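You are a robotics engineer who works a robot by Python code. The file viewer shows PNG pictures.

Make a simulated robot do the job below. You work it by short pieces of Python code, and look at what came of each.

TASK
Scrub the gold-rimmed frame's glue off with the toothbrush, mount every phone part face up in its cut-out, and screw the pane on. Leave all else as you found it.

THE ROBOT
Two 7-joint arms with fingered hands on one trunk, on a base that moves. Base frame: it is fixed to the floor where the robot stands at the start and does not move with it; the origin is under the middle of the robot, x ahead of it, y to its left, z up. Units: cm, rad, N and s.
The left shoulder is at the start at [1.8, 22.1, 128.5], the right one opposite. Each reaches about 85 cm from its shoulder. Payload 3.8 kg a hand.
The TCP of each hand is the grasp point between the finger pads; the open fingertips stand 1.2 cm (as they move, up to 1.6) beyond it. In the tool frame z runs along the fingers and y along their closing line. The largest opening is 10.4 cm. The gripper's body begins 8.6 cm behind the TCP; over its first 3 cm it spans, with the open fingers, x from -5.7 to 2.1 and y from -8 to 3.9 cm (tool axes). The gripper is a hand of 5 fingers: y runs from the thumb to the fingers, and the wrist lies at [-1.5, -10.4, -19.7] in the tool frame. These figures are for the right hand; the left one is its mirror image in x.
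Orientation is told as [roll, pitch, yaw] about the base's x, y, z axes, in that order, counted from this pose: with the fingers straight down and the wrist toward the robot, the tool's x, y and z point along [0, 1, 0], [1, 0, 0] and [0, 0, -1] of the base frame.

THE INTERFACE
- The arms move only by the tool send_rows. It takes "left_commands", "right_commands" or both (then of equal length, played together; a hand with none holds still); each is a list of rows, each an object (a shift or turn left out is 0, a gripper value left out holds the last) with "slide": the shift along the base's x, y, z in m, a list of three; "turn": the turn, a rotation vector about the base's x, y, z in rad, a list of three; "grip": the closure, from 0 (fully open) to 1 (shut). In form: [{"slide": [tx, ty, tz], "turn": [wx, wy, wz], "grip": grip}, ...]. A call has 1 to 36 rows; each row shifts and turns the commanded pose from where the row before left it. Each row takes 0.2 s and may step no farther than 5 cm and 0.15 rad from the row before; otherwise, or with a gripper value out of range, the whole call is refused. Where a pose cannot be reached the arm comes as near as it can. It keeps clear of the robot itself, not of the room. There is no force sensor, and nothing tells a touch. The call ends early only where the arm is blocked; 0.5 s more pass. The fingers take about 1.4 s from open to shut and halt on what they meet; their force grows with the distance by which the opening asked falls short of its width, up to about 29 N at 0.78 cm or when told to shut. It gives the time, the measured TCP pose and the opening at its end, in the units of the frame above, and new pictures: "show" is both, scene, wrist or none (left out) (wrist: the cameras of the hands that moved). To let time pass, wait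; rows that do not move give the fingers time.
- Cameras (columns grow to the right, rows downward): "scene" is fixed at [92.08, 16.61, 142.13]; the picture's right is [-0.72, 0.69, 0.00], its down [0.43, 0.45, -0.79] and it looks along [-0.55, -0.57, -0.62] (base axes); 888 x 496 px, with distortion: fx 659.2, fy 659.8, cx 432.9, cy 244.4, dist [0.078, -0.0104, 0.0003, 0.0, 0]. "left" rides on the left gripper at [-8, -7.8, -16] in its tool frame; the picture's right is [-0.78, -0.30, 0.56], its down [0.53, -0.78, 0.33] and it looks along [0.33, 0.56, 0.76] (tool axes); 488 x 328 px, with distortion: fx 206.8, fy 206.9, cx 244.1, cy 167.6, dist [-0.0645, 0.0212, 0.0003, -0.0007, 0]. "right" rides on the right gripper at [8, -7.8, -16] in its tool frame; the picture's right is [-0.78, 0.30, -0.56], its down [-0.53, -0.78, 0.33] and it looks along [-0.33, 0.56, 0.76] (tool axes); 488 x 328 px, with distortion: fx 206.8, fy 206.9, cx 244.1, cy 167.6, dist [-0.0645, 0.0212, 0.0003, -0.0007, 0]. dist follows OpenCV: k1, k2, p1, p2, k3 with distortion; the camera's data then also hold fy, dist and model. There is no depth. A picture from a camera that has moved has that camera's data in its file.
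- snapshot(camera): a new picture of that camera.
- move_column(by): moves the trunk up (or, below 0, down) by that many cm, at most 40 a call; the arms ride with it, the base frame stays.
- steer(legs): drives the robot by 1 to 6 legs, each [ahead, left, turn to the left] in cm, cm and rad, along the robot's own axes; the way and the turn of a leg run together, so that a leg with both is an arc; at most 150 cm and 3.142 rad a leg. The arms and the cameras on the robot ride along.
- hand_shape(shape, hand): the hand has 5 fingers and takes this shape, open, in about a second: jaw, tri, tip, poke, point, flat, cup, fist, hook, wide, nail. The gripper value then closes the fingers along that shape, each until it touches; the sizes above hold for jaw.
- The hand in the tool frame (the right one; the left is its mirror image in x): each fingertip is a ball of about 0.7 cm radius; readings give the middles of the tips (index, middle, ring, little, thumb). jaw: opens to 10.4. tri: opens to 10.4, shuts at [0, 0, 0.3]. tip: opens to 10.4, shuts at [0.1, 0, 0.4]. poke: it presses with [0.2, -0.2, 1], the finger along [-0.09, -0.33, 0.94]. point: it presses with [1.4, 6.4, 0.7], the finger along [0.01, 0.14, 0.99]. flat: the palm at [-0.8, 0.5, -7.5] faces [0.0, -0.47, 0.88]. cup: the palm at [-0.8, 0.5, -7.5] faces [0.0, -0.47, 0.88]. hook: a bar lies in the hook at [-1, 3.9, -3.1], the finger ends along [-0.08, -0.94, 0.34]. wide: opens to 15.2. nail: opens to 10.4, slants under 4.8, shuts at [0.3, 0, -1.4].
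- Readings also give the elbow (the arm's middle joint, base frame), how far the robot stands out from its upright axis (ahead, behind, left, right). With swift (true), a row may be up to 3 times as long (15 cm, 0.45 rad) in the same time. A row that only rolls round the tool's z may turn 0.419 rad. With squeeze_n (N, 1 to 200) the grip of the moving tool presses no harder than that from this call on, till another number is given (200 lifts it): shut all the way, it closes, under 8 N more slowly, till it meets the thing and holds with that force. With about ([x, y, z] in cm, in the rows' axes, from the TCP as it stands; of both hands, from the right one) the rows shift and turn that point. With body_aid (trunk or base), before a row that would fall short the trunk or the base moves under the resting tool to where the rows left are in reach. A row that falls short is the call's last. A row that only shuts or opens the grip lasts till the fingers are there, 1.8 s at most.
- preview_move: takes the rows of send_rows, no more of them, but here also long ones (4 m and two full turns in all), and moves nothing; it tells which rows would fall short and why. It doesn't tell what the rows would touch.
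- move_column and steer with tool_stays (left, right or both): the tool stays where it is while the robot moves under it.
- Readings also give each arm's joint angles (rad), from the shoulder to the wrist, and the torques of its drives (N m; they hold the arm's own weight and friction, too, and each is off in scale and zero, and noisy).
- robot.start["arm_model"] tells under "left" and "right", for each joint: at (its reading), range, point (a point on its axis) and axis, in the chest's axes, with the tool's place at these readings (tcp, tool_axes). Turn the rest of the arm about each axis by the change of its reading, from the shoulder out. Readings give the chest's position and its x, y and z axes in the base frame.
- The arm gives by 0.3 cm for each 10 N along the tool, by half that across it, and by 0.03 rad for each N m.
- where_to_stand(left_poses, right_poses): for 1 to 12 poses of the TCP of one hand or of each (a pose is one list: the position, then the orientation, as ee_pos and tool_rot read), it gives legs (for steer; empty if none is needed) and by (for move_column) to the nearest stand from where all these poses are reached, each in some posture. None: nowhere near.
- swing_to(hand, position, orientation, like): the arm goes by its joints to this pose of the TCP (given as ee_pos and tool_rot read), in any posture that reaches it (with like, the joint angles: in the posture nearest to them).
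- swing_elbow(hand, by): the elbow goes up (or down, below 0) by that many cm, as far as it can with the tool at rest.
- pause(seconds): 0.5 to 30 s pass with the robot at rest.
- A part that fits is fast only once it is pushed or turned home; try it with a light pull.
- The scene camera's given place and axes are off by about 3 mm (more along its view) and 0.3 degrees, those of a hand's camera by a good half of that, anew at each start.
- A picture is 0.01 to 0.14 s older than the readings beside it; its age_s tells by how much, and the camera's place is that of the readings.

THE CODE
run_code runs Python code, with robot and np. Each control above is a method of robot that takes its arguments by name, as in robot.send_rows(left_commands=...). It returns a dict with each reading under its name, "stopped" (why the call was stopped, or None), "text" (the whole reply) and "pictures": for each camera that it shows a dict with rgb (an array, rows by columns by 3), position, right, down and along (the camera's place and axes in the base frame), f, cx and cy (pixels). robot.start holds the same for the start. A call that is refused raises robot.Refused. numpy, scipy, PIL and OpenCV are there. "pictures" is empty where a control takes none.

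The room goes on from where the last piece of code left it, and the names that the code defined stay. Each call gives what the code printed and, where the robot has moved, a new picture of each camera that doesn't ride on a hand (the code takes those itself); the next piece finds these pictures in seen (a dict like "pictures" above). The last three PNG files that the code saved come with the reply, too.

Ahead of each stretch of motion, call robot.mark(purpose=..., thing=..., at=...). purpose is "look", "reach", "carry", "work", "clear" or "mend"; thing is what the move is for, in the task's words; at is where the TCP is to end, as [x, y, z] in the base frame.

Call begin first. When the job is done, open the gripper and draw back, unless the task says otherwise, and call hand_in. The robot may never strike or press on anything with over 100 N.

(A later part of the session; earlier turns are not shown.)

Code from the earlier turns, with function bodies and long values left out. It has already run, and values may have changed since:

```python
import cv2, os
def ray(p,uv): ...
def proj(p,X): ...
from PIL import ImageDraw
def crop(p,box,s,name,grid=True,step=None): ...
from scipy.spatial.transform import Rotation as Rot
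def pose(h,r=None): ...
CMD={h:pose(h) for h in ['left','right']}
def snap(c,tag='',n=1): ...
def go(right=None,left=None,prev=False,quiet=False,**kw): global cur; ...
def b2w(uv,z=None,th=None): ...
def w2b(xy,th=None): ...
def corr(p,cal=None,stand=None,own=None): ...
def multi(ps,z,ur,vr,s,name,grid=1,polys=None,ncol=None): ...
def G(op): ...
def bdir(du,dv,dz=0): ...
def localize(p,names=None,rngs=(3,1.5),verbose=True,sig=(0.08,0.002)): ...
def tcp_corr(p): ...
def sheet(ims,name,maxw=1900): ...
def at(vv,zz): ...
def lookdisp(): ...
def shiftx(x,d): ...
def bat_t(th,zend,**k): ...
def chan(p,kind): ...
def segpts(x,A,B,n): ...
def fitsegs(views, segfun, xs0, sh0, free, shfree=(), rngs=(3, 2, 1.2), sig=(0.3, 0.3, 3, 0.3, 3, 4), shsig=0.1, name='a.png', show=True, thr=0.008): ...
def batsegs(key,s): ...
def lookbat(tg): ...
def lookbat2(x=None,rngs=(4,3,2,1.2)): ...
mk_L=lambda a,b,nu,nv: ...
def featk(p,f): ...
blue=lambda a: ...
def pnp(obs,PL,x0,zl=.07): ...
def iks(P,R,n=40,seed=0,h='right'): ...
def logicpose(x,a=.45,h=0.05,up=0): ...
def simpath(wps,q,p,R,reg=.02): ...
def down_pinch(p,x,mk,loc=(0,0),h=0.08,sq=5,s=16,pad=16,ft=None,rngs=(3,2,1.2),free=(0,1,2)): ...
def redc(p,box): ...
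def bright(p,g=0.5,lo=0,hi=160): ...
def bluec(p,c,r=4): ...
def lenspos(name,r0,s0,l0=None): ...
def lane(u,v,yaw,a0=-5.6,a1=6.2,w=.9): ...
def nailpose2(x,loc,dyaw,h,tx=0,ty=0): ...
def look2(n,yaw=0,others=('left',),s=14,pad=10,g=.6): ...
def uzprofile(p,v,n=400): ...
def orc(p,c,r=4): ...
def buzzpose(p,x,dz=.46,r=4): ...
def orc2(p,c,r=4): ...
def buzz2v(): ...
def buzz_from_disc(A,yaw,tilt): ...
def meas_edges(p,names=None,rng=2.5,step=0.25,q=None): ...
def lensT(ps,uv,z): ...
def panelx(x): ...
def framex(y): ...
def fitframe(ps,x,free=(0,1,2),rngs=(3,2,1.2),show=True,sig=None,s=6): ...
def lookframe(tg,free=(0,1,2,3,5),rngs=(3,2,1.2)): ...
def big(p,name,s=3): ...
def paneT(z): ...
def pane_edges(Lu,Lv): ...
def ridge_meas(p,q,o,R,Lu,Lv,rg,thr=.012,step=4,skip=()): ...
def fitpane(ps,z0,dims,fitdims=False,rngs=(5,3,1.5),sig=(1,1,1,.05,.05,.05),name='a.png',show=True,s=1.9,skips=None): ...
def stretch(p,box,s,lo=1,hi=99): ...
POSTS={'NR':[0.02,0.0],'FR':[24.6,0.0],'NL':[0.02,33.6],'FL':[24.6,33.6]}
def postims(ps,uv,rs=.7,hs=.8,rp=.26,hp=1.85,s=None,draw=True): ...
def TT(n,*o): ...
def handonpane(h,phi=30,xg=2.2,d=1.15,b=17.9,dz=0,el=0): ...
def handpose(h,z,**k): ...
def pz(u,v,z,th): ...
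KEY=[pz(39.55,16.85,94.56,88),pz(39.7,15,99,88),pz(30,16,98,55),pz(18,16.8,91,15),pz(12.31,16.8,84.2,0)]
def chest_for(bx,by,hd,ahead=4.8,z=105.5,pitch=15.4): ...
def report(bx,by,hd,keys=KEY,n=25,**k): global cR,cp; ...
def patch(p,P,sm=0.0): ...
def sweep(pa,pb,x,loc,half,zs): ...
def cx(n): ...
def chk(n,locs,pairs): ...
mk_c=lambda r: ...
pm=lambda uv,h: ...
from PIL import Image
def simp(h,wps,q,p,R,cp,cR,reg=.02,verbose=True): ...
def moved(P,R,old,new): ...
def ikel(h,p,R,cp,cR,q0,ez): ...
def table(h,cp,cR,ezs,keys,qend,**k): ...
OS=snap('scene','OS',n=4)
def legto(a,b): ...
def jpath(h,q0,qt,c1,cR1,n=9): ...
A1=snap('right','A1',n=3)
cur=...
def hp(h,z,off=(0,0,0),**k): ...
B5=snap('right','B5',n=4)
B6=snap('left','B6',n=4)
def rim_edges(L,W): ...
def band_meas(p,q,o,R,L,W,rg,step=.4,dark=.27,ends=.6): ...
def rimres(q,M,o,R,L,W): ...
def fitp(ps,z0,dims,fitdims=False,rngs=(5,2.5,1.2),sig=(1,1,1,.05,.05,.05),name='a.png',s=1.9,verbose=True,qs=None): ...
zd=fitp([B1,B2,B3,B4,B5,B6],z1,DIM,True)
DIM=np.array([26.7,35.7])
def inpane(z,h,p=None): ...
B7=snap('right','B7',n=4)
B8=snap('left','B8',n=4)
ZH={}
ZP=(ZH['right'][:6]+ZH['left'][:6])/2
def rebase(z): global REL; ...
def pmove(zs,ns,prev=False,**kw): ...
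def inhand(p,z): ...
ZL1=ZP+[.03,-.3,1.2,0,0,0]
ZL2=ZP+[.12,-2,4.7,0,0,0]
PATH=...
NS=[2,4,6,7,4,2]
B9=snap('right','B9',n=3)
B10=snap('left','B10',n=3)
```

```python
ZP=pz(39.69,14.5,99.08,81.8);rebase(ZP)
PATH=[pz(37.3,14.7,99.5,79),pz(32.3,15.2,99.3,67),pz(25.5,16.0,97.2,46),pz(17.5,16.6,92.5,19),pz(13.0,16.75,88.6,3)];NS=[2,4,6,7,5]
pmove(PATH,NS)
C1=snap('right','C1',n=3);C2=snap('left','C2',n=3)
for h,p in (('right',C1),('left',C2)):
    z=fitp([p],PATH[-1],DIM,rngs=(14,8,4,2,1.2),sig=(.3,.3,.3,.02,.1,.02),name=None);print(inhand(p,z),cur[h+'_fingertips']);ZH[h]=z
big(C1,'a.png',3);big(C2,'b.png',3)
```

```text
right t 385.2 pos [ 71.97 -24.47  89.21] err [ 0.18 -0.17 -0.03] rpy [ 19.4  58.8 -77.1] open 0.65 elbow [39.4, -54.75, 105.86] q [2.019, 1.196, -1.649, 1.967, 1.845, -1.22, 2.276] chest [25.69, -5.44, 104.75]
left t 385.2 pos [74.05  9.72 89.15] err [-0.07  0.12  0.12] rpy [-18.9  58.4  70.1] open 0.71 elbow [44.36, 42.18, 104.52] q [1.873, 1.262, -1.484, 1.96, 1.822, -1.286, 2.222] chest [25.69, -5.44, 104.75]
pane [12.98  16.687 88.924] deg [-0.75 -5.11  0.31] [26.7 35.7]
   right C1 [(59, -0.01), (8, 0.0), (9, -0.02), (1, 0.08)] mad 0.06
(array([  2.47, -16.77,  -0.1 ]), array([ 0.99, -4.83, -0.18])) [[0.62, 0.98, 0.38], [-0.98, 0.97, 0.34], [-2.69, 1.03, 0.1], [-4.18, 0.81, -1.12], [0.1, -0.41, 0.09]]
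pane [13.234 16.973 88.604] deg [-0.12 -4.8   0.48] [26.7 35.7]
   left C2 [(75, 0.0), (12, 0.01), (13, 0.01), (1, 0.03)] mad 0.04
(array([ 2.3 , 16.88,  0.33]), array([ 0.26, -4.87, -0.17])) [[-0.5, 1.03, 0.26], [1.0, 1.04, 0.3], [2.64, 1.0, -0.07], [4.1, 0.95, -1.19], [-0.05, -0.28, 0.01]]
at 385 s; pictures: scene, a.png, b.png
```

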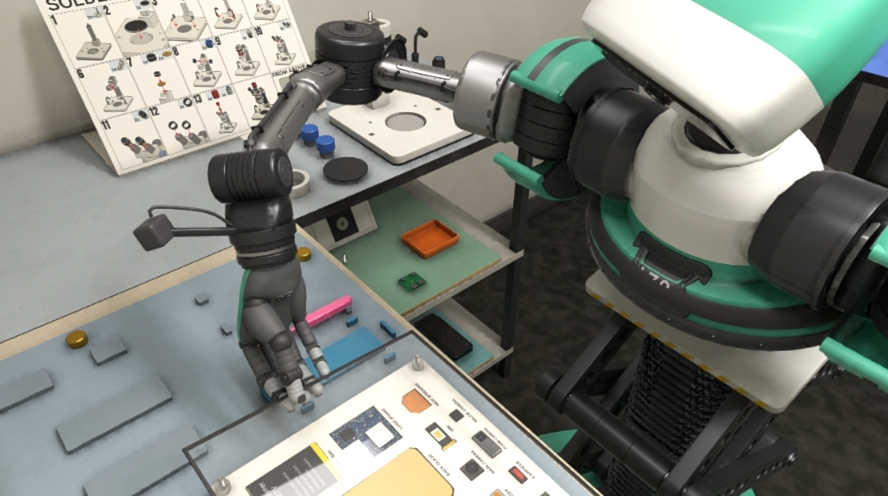

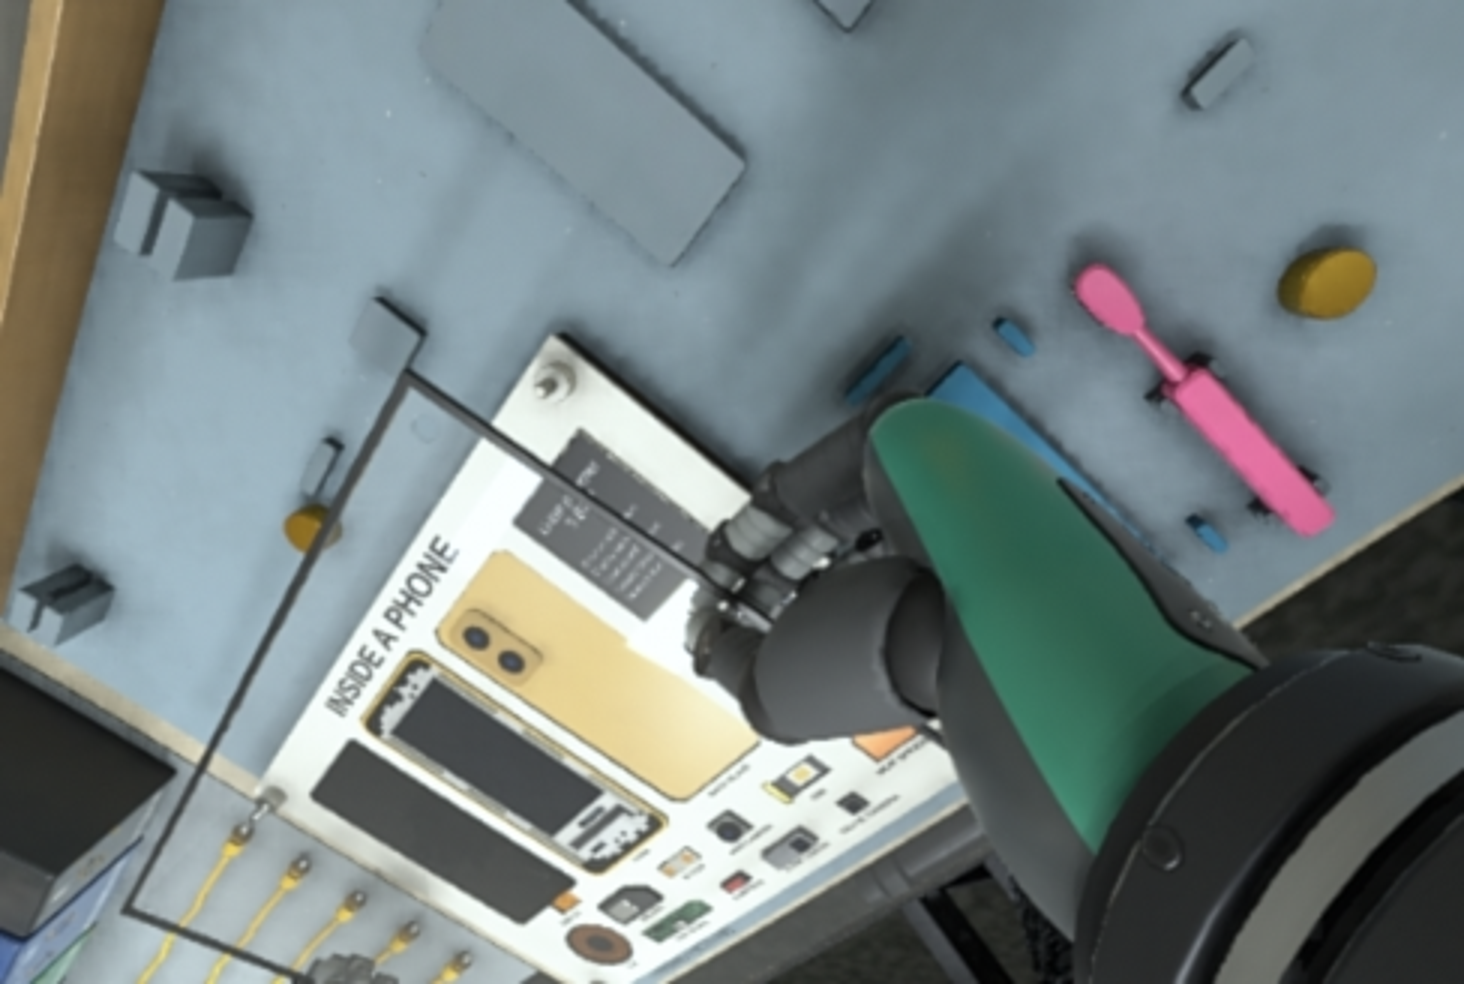

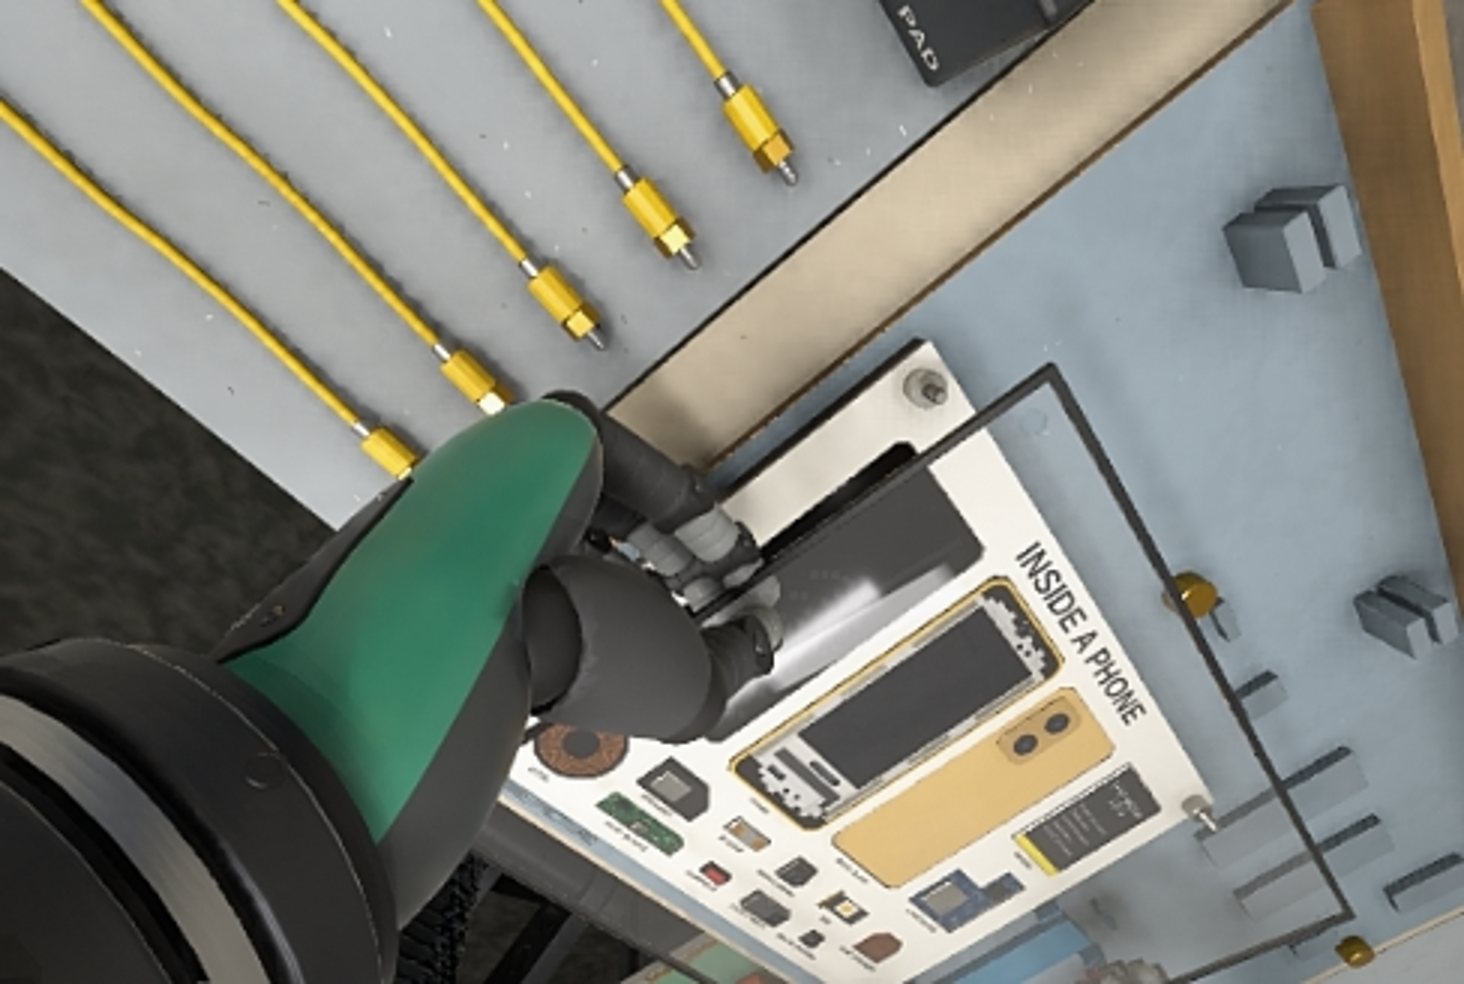

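```python
band_meas.__defaults__=(.4,.42,.6)
def lookpane(z0,tag,rngs=(4,2,1.2),name='a.png'):
    ps=[snap('right',tag,n=4),snap('left',tag,n=4),snap('scene',tag,n=3)]
    for p in ps: localize(p,[],sig=(.15,.003))
    z=fitp(ps,z0,DIM,rngs=rngs,name=name)
    holes(z)
    return z,ps
def holes(z):
    o,R=paneT(z)
    for n,a,b in (('FR',-1,-1),('BR',1,-1),('FL',-1,1),('BL',1,1)):
        X=o+R@np.array([a*12.3,b*16.8,-.15]);print('  ',n,'hole-post',np.round(w2b(X)-[12.31+a*12.3,16.8+b*16.8],2),'underside z %.2f'%X[2])
zq,ps=lookpane((ZH['right']+ZH['left'])/2,'hover1',rngs=(6,3,1.5))
for p in ps[:2]: print(inhand(p,zq))
print(POSTS)
```

```text
loc right 414 res 0.08 [0.094 0.126 0.063] [-0.113  0.107  0.083]
loc left 497 res 0.07 [-0.139  0.021  0.113] [-0.125 -0.268  0.133]
loc scene 243 res 0.07 [-0.004 -0.005  0.039] [0.01  0.013 0.003]
pane [13.139 17.012 88.715] deg [-0.32 -5.06  0.59] [26.7 35.7]
   right hover1 [(82, 0.08), (10, 0.26), (15, -0.07), (0, None)] mad 0.08
   left hover1 [(76, -0.05), (12, -0.01), (13, -0.65), (0, None)] mad 0.07
   scene hover1 [(12, -0.12), (25, 0.02), (0, None), (0, None)] mad 0.05
   FR hole-post [1.06 0.08] underside z 87.58
   BR hole-post [0.96 0.34] underside z 89.75
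   FL hole-post [0.72 0.08] underside z 87.38
   BL hole-post [0.63 0.34] underside z 89.55
(array([  2.34, -16.97,   0.31]), array([ 0.43, -4.78, -0.32]))
(array([ 2.29, 16.84,  0.38]), array([ 0.36, -4.88, -0.15]))
{'NR': [0.02, 0.0], 'FR': [24.6, 0.0], 'NL': [0.02, 33.6], 'FL': [24.6, 33.6]}
at 385 s; pictures: a.png
```

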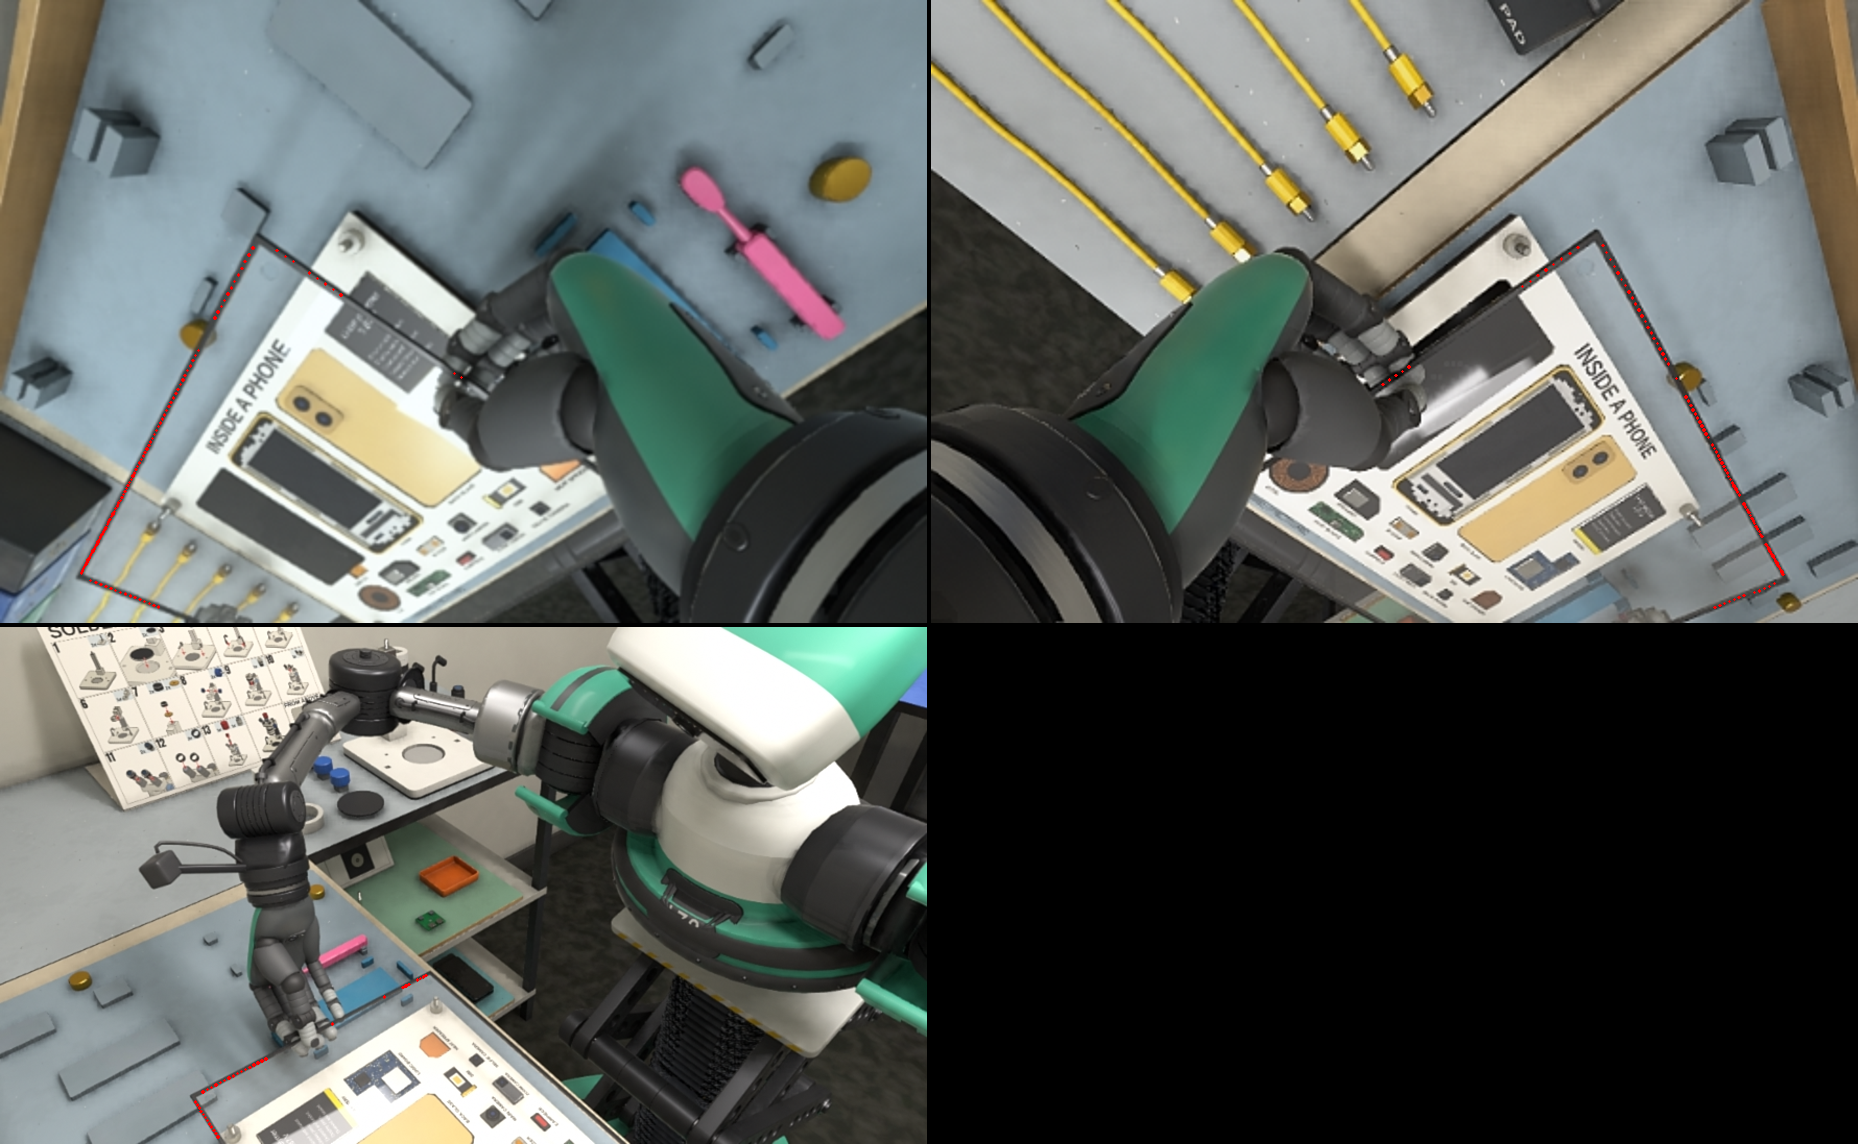

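```python
crop(ps[2],(235,320,400,440),10,'a.png');crop(B7,(215,125,325,235),10,'b.png')
multi([OS,A1,ps[0]],81.87,(-2,19),(-14,0),36,'c.png')
```

```text
at 385 s; pictures: a.png, b.png, c.png
```

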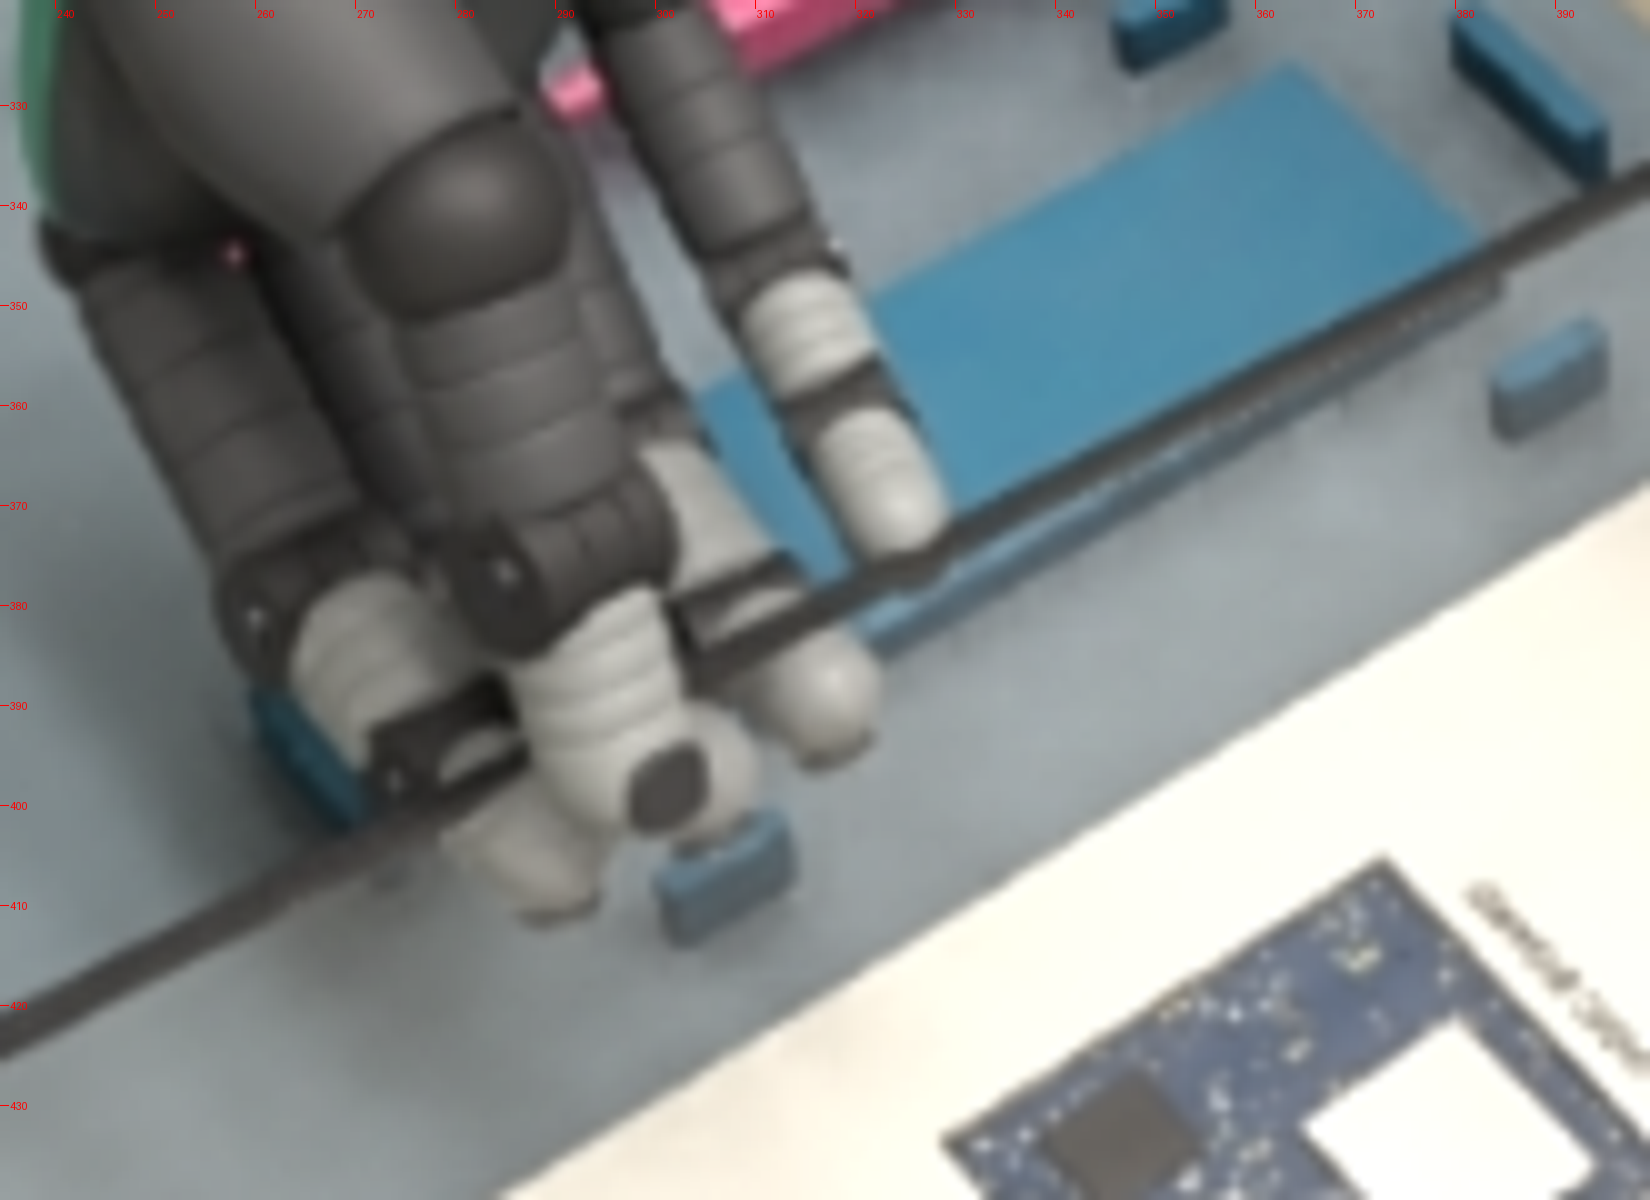

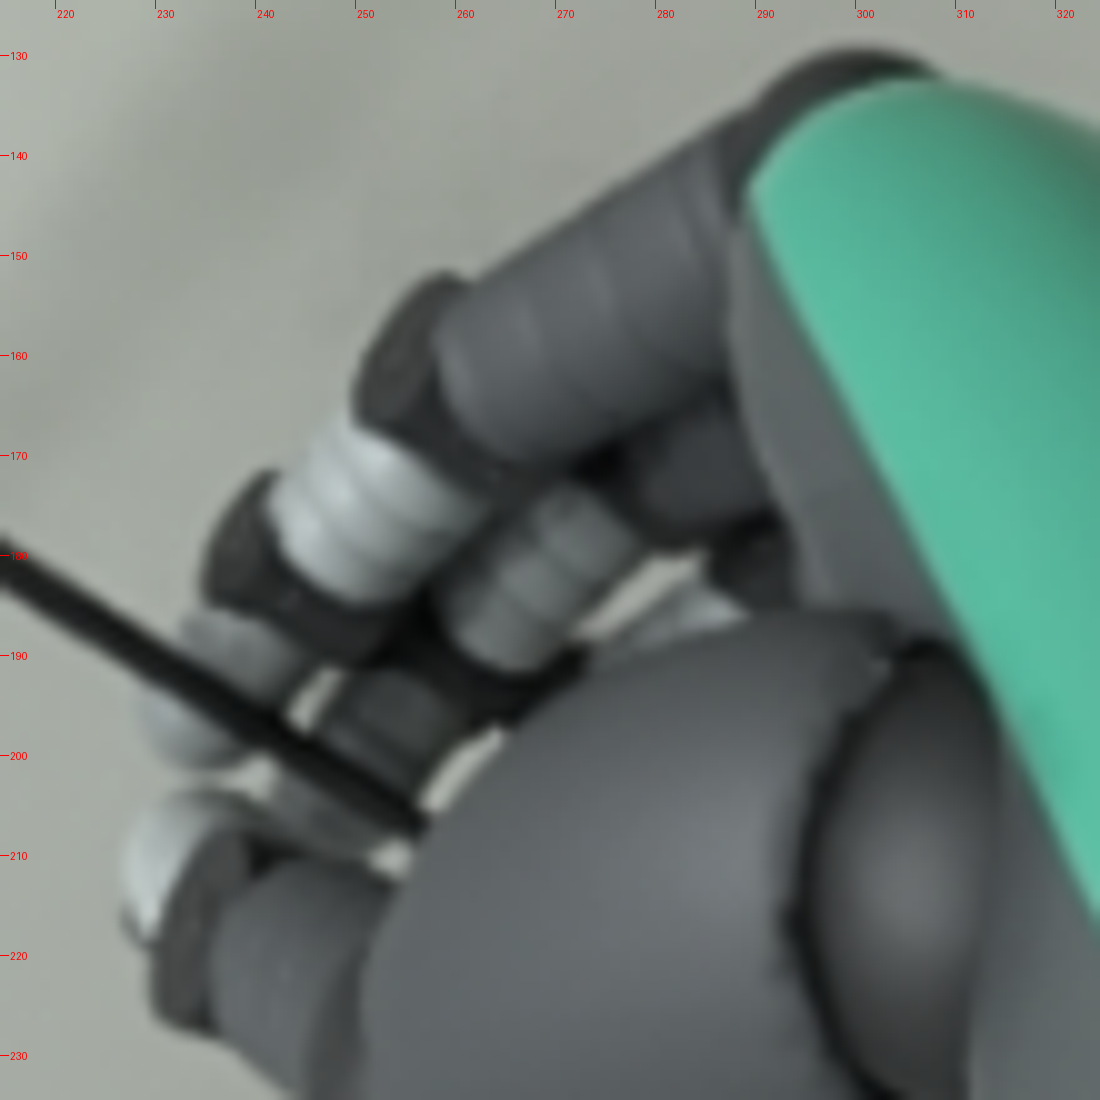

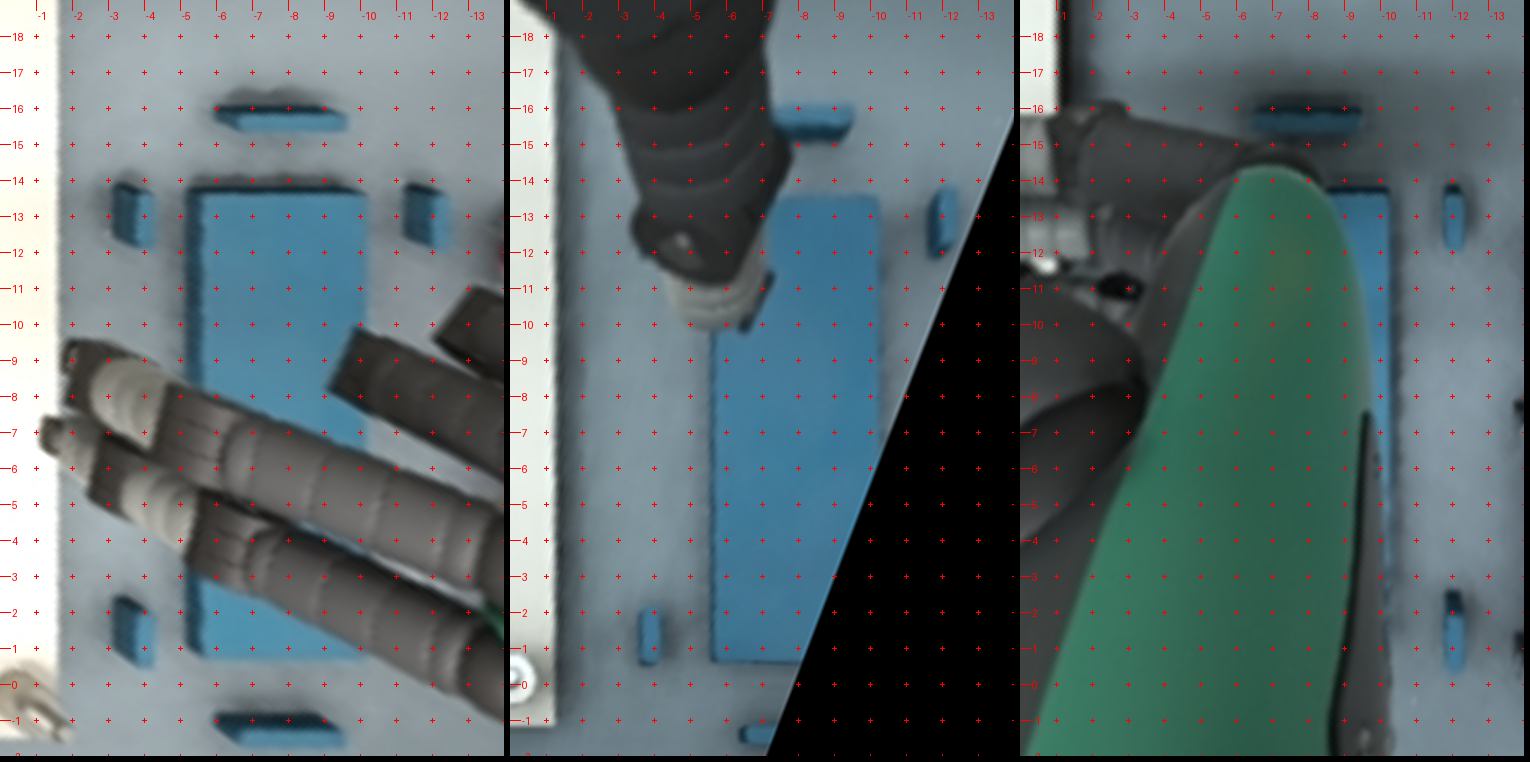

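```python
def tri2(*a):
    A=np.zeros((3,3));b=np.zeros(3)
    for p,uv in a:
        q=corr(p);d=ray(q,uv)[0];M=np.eye(3)-np.outer(d,d);A+=M;b+=M@q['position']
    X=np.linalg.solve(A,b);return X,[round(float(np.linalg.norm(proj(corr(p),X)-uv)),1) for p,uv in a]
o,Rp=paneT(zq)
for n,a,b in (('PIP',(254.3,160.5),(260,381)),('DIP',(238,179),(274,397.5)),('thumbIP',(233.5,217),(284.5,378))):
    X,e=tri2((ps[0],a),(ps[2],b));print(n,np.round((X-o)@Rp,2),e)
# peg top centres
f=lambda p,u,v:proj(corr(p),b2w([u,v],81.87))
X,e=tri2((OS,f(OS,1.3,-4.02)),(A1,f(A1,1.3,-3.9)));print(np.round(w2b(X),2),X[2],e)
X,e=tri2((OS,f(OS,12.9,-12.2)),(ps[0],f(ps[0],12.75,-12.05)));print(np.round(w2b(X),2),X[2],e)
```

```text
PIP [  3.98 -21.4   -0.2 ] [0.6, 0.5]
DIP [  3.8  -18.89  -0.56] [0.5, 0.5]
thumbIP [  3.04 -17.68   2.84] [0.4, 0.3]
[ 1.32 -3.92] 81.95751344683222 [0.3, 0.4]
[ 12.9  -12.03] 82.08713045106447 [0.6, 0.7]
at 385 s; pictures: none, as the robot has not moved
```

```python
def portho(p,z,c,hw,s,zl=0,contrast=None,circs=()):
    o,R=paneT(z);n=int(2*hw*s);a=c[0]+hw-(np.arange(n)+.5)/s;b=c[1]+hw-(np.arange(n)+.5)/s;A,Bm=np.meshgrid(a,b,indexing='ij')
    uv=proj(corr(p),o+np.c_[A.ravel(),Bm.ravel(),np.full(A.size,zl)]@R.T).reshape(n,n,2).astype(np.float32)
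    im=cv2.remap(p['rgb'],uv[...,0],uv[...,1],cv2.INTER_CUBIC).astype(float)
    if contrast: m=np.median(im[n//4:-n//4,n//4:-n//4],(0,1));im=(im-m)*contrast+150
    im=Image.fromarray(np.clip(im,0,255).astype(np.uint8));d=ImageDraw.Draw(im)
    for r in circs:
        for t in np.arange(0,6.28,.3): x,y=n/2+r*s*np.cos(t),n/2+r*s*np.sin(t);d.ellipse([x-1,y-1,x+1,y+1],fill=(255,0,0))
    return im
ims=[]
for p,sg in ((B5,-1),(B7,-1),(B6,1),(B8,1)):
    z=fitp([p],pz(39.8,16.6,94.5,87.7),DIM,sig=(.3,.3,.3,.02,.02,.02),name=None,verbose=False)
    ims.append(portho(p,z,(12.3,16.8*sg),1.4,160,0,5,(.3,.5)))
sheet(ims,'a.png')
```

```text
at 385 s; pictures: a.png
```

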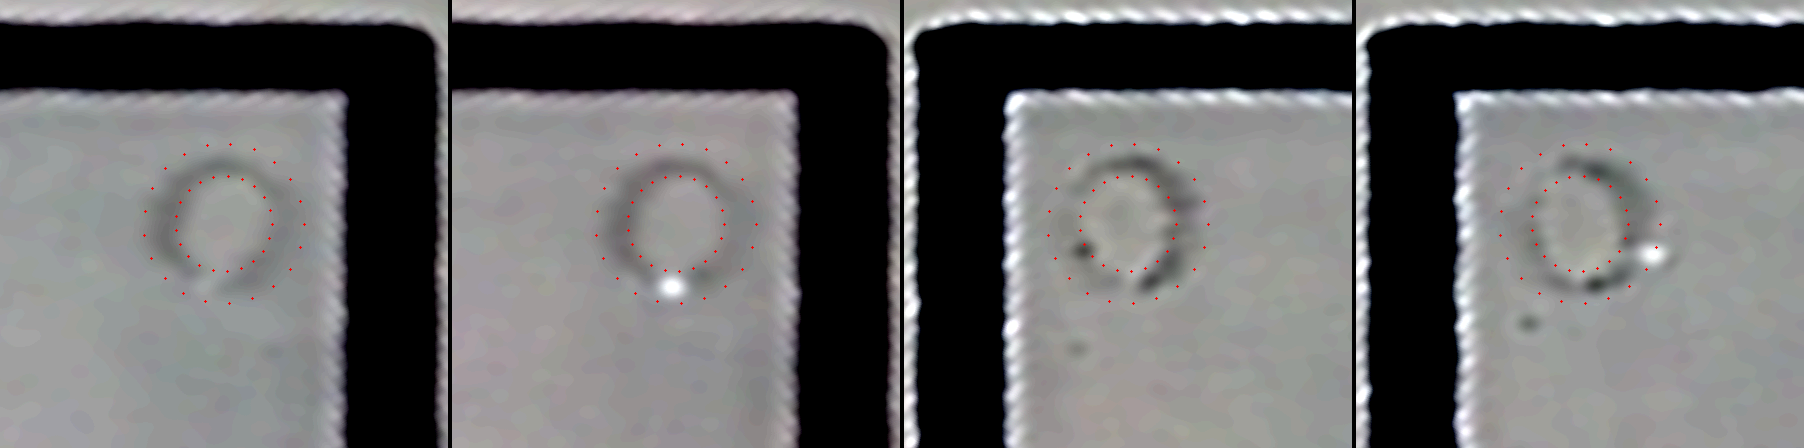

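```python
rebase(zq[:6])
ZT=pz(12.31,16.8,85.1,0)
pmove([pz(12.45,16.82,86.4,.5),ZT],[4,3])
zq,ps=lookpane(ZT,'hover2')
for p in ps[:2]: print(inhand(p,zq))
```

```text
right t 387.0 pos [ 71.03 -24.45  85.31] err [ 0.22  0.02 -0.03] rpy [  9.6  59.9 -86.2] open 0.58 elbow [39.63, -55.01, 104.6] q [1.951, 1.192, -1.676, 1.955, 1.85, -1.211, 2.272] chest [25.71, -5.44, 104.74]
left t 387.0 pos [73.42  9.41 85.31] err [-0.05  0.   -0.01] rpy [-9.1 59.4 77.6] open 0.72 elbow [45.94, 41.94, 103.55] q [1.81, 1.23, -1.51, 1.922, 1.831, -1.29, 2.203] chest [25.71, -5.44, 104.74]
loc right 418 res 0.09 [0.114 0.154 0.133] [ 0.073 -0.004  0.21 ]
loc left 469 res 0.07 [-0.153  0.163  0.091] [0.072 0.024 0.061]
loc scene 211 res 0.07 [-0.015  0.01   0.004] [-0.019  0.008 -0.004]
pane [12.209 16.751 85.122] deg [ 0.06  0.32 -0.12] [26.7 35.7]
   right hover2 [(20, 0.03), (6, 0.42), (12, -0.03), (0, None)] mad 0.04
   left hover2 [(16, -0.02), (13, 0.09), (22, -0.03), (1, 2.29)] mad 0.04
   scene hover2 [(5, 0.0), (45, 0.01), (0, None), (61, -0.01)] mad 0.04
   FR hole-post [-0.13 -0.02] underside z 85.02
   BR hole-post [-0.14 -0.07] underside z 84.89
   FL hole-post [-0.07 -0.02] underside z 85.06
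   BL hole-post [-0.07 -0.07] underside z 84.92
(array([  2.37, -16.96,   0.3 ]), array([ 0.2 , -5.02, -0.12]))
(array([ 2.28, 16.88,  0.33]), array([ 0.31, -4.91, -0.29]))
at 387 s; pictures: scene, a.png
```

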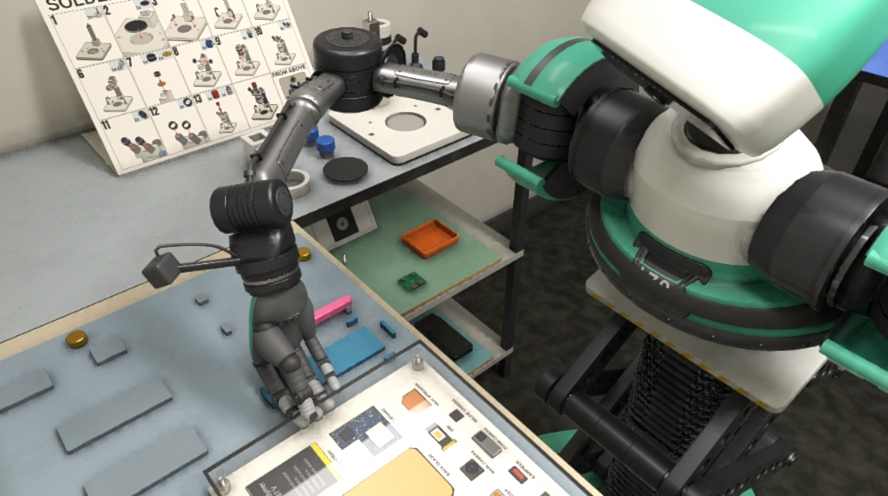

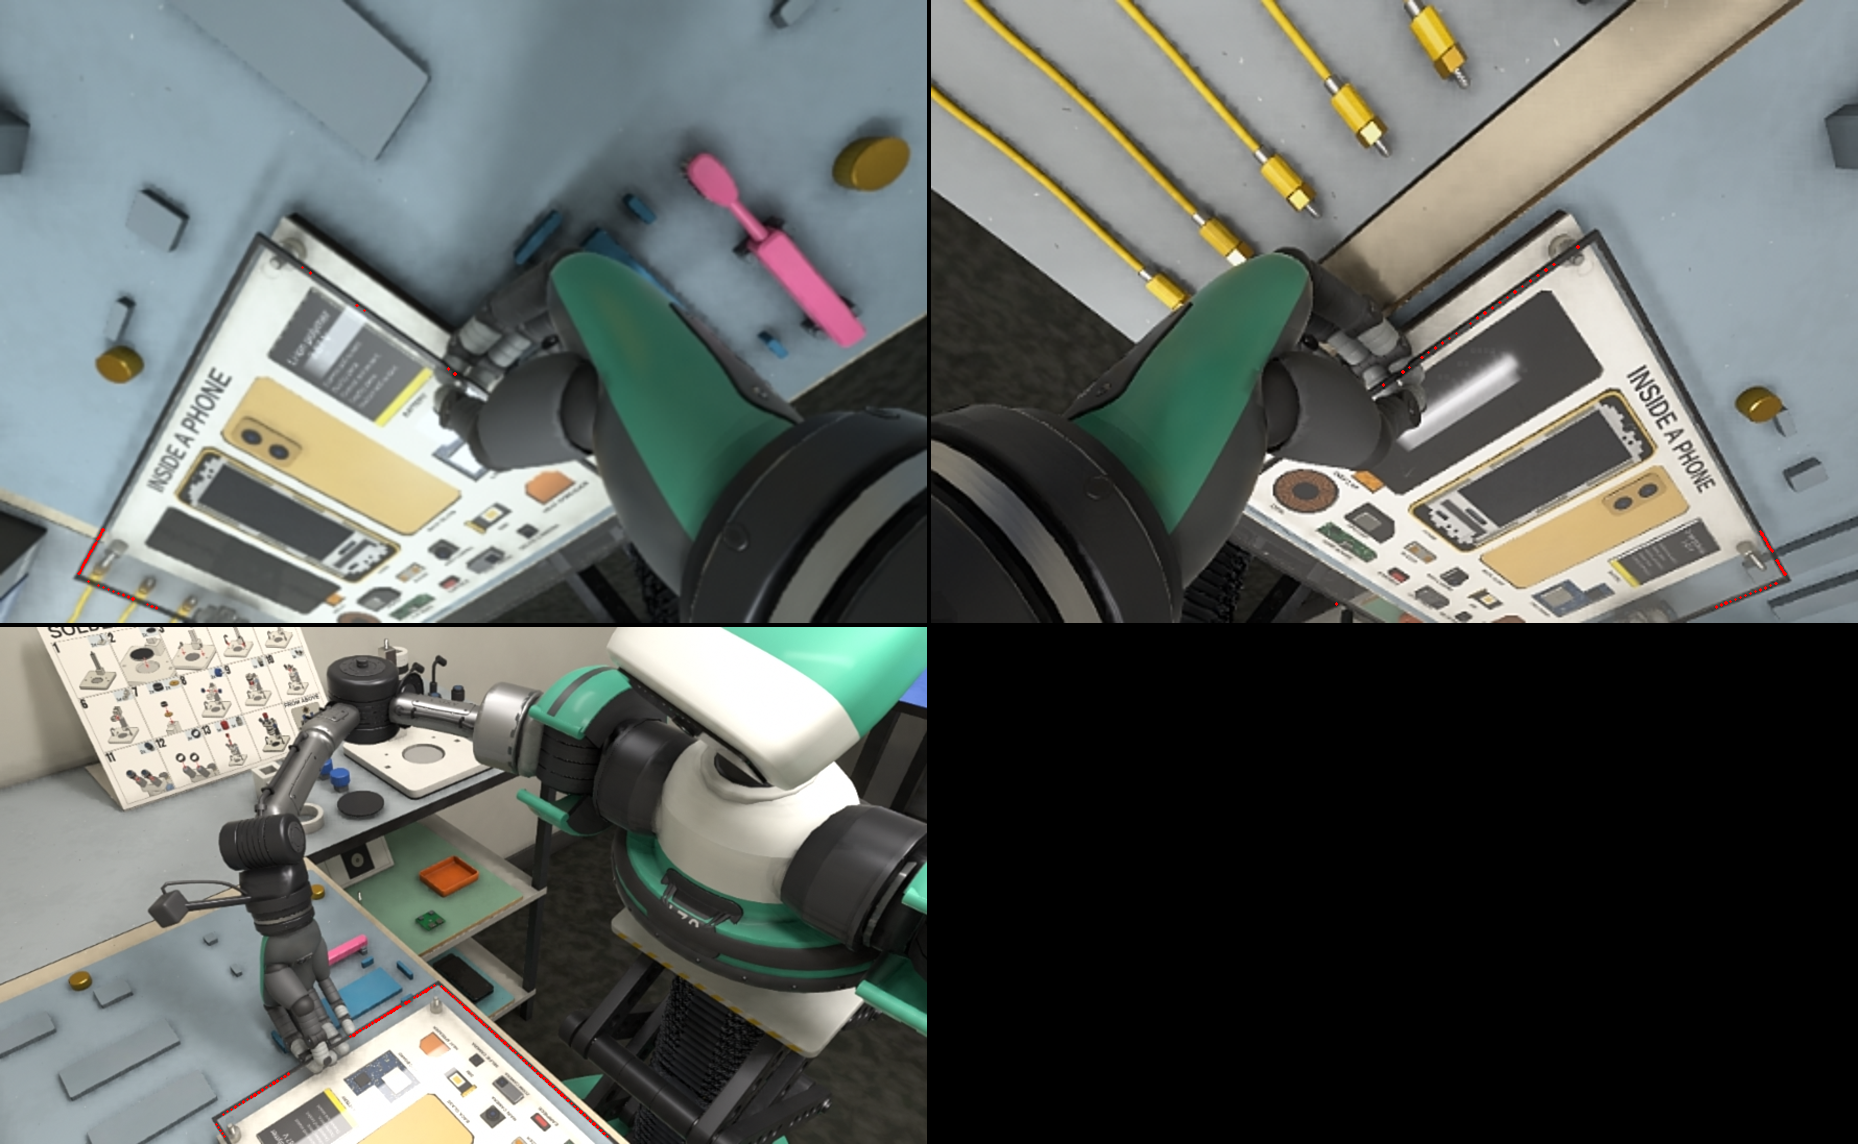

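```python
def corners(ps,z,name='a.png',s=14,hw=16,draw=True):
    o,R=paneT(z);ims=[];t=np.linspace(0,2*np.pi,25)
    for p,a,b in ((ps[0],1,-1),(ps[1],1,1),(ps[2],-1,-1),(ps[2],1,-1),(ps[1],1,-1),(ps[0],1,1)):
        q=corr(p);c=np.array([12.31+a*12.3,16.8+b*16.8]);uv=proj(q,b2w(c,84.0));H,W=p['rgb'].shape[:2]
        box=(int(uv[0]-hw),int(uv[1]-hw),int(uv[0]+hw),int(uv[1]+hw));im=crop(p,box,s,'/tmp/x.bmp',grid=False);d=ImageDraw.Draw(im)
        X=lambda P:[tuple(w) for w in (proj(q,P).reshape(-1,2)-box[:2]+.5)*s]
        if draw:
            def dots(P,col):
                for x,y in X(P): d.ellipse([x-1.2,y-1.2,x+1.2,y+1.2],fill=col)
            dots(o+np.c_[a*12.3+.4*np.cos(t),b*16.8+.4*np.sin(t),0*t]@R.T,(255,0,0))
            dots(b2w(c+.2*np.c_[np.cos(t),np.sin(t)][::2],84.33),(0,0,255));dots(b2w(c+.7*np.c_[np.cos(t),np.sin(t)],83.28),(0,200,0))
            for e in (0,.3):
                L=np.array([(a*9,b*(18-e),0),(a*(13.5-e),b*(18-e),0),(a*(13.5-e),b*13,0)]);d.line(X(o+np.concatenate([np.linspace(L[0],L[1],6),np.linspace(L[1],L[2],6)])@R.T),fill=(255,255,0))
        ims.append(im)
    sheet(ims,name)
corners(ps,zq,s=18,hw=17);corners(ps,zq,'b.png',s=18,hw=17,draw=False)
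```

```text
at 387 s; pictures: a.png, b.png
```

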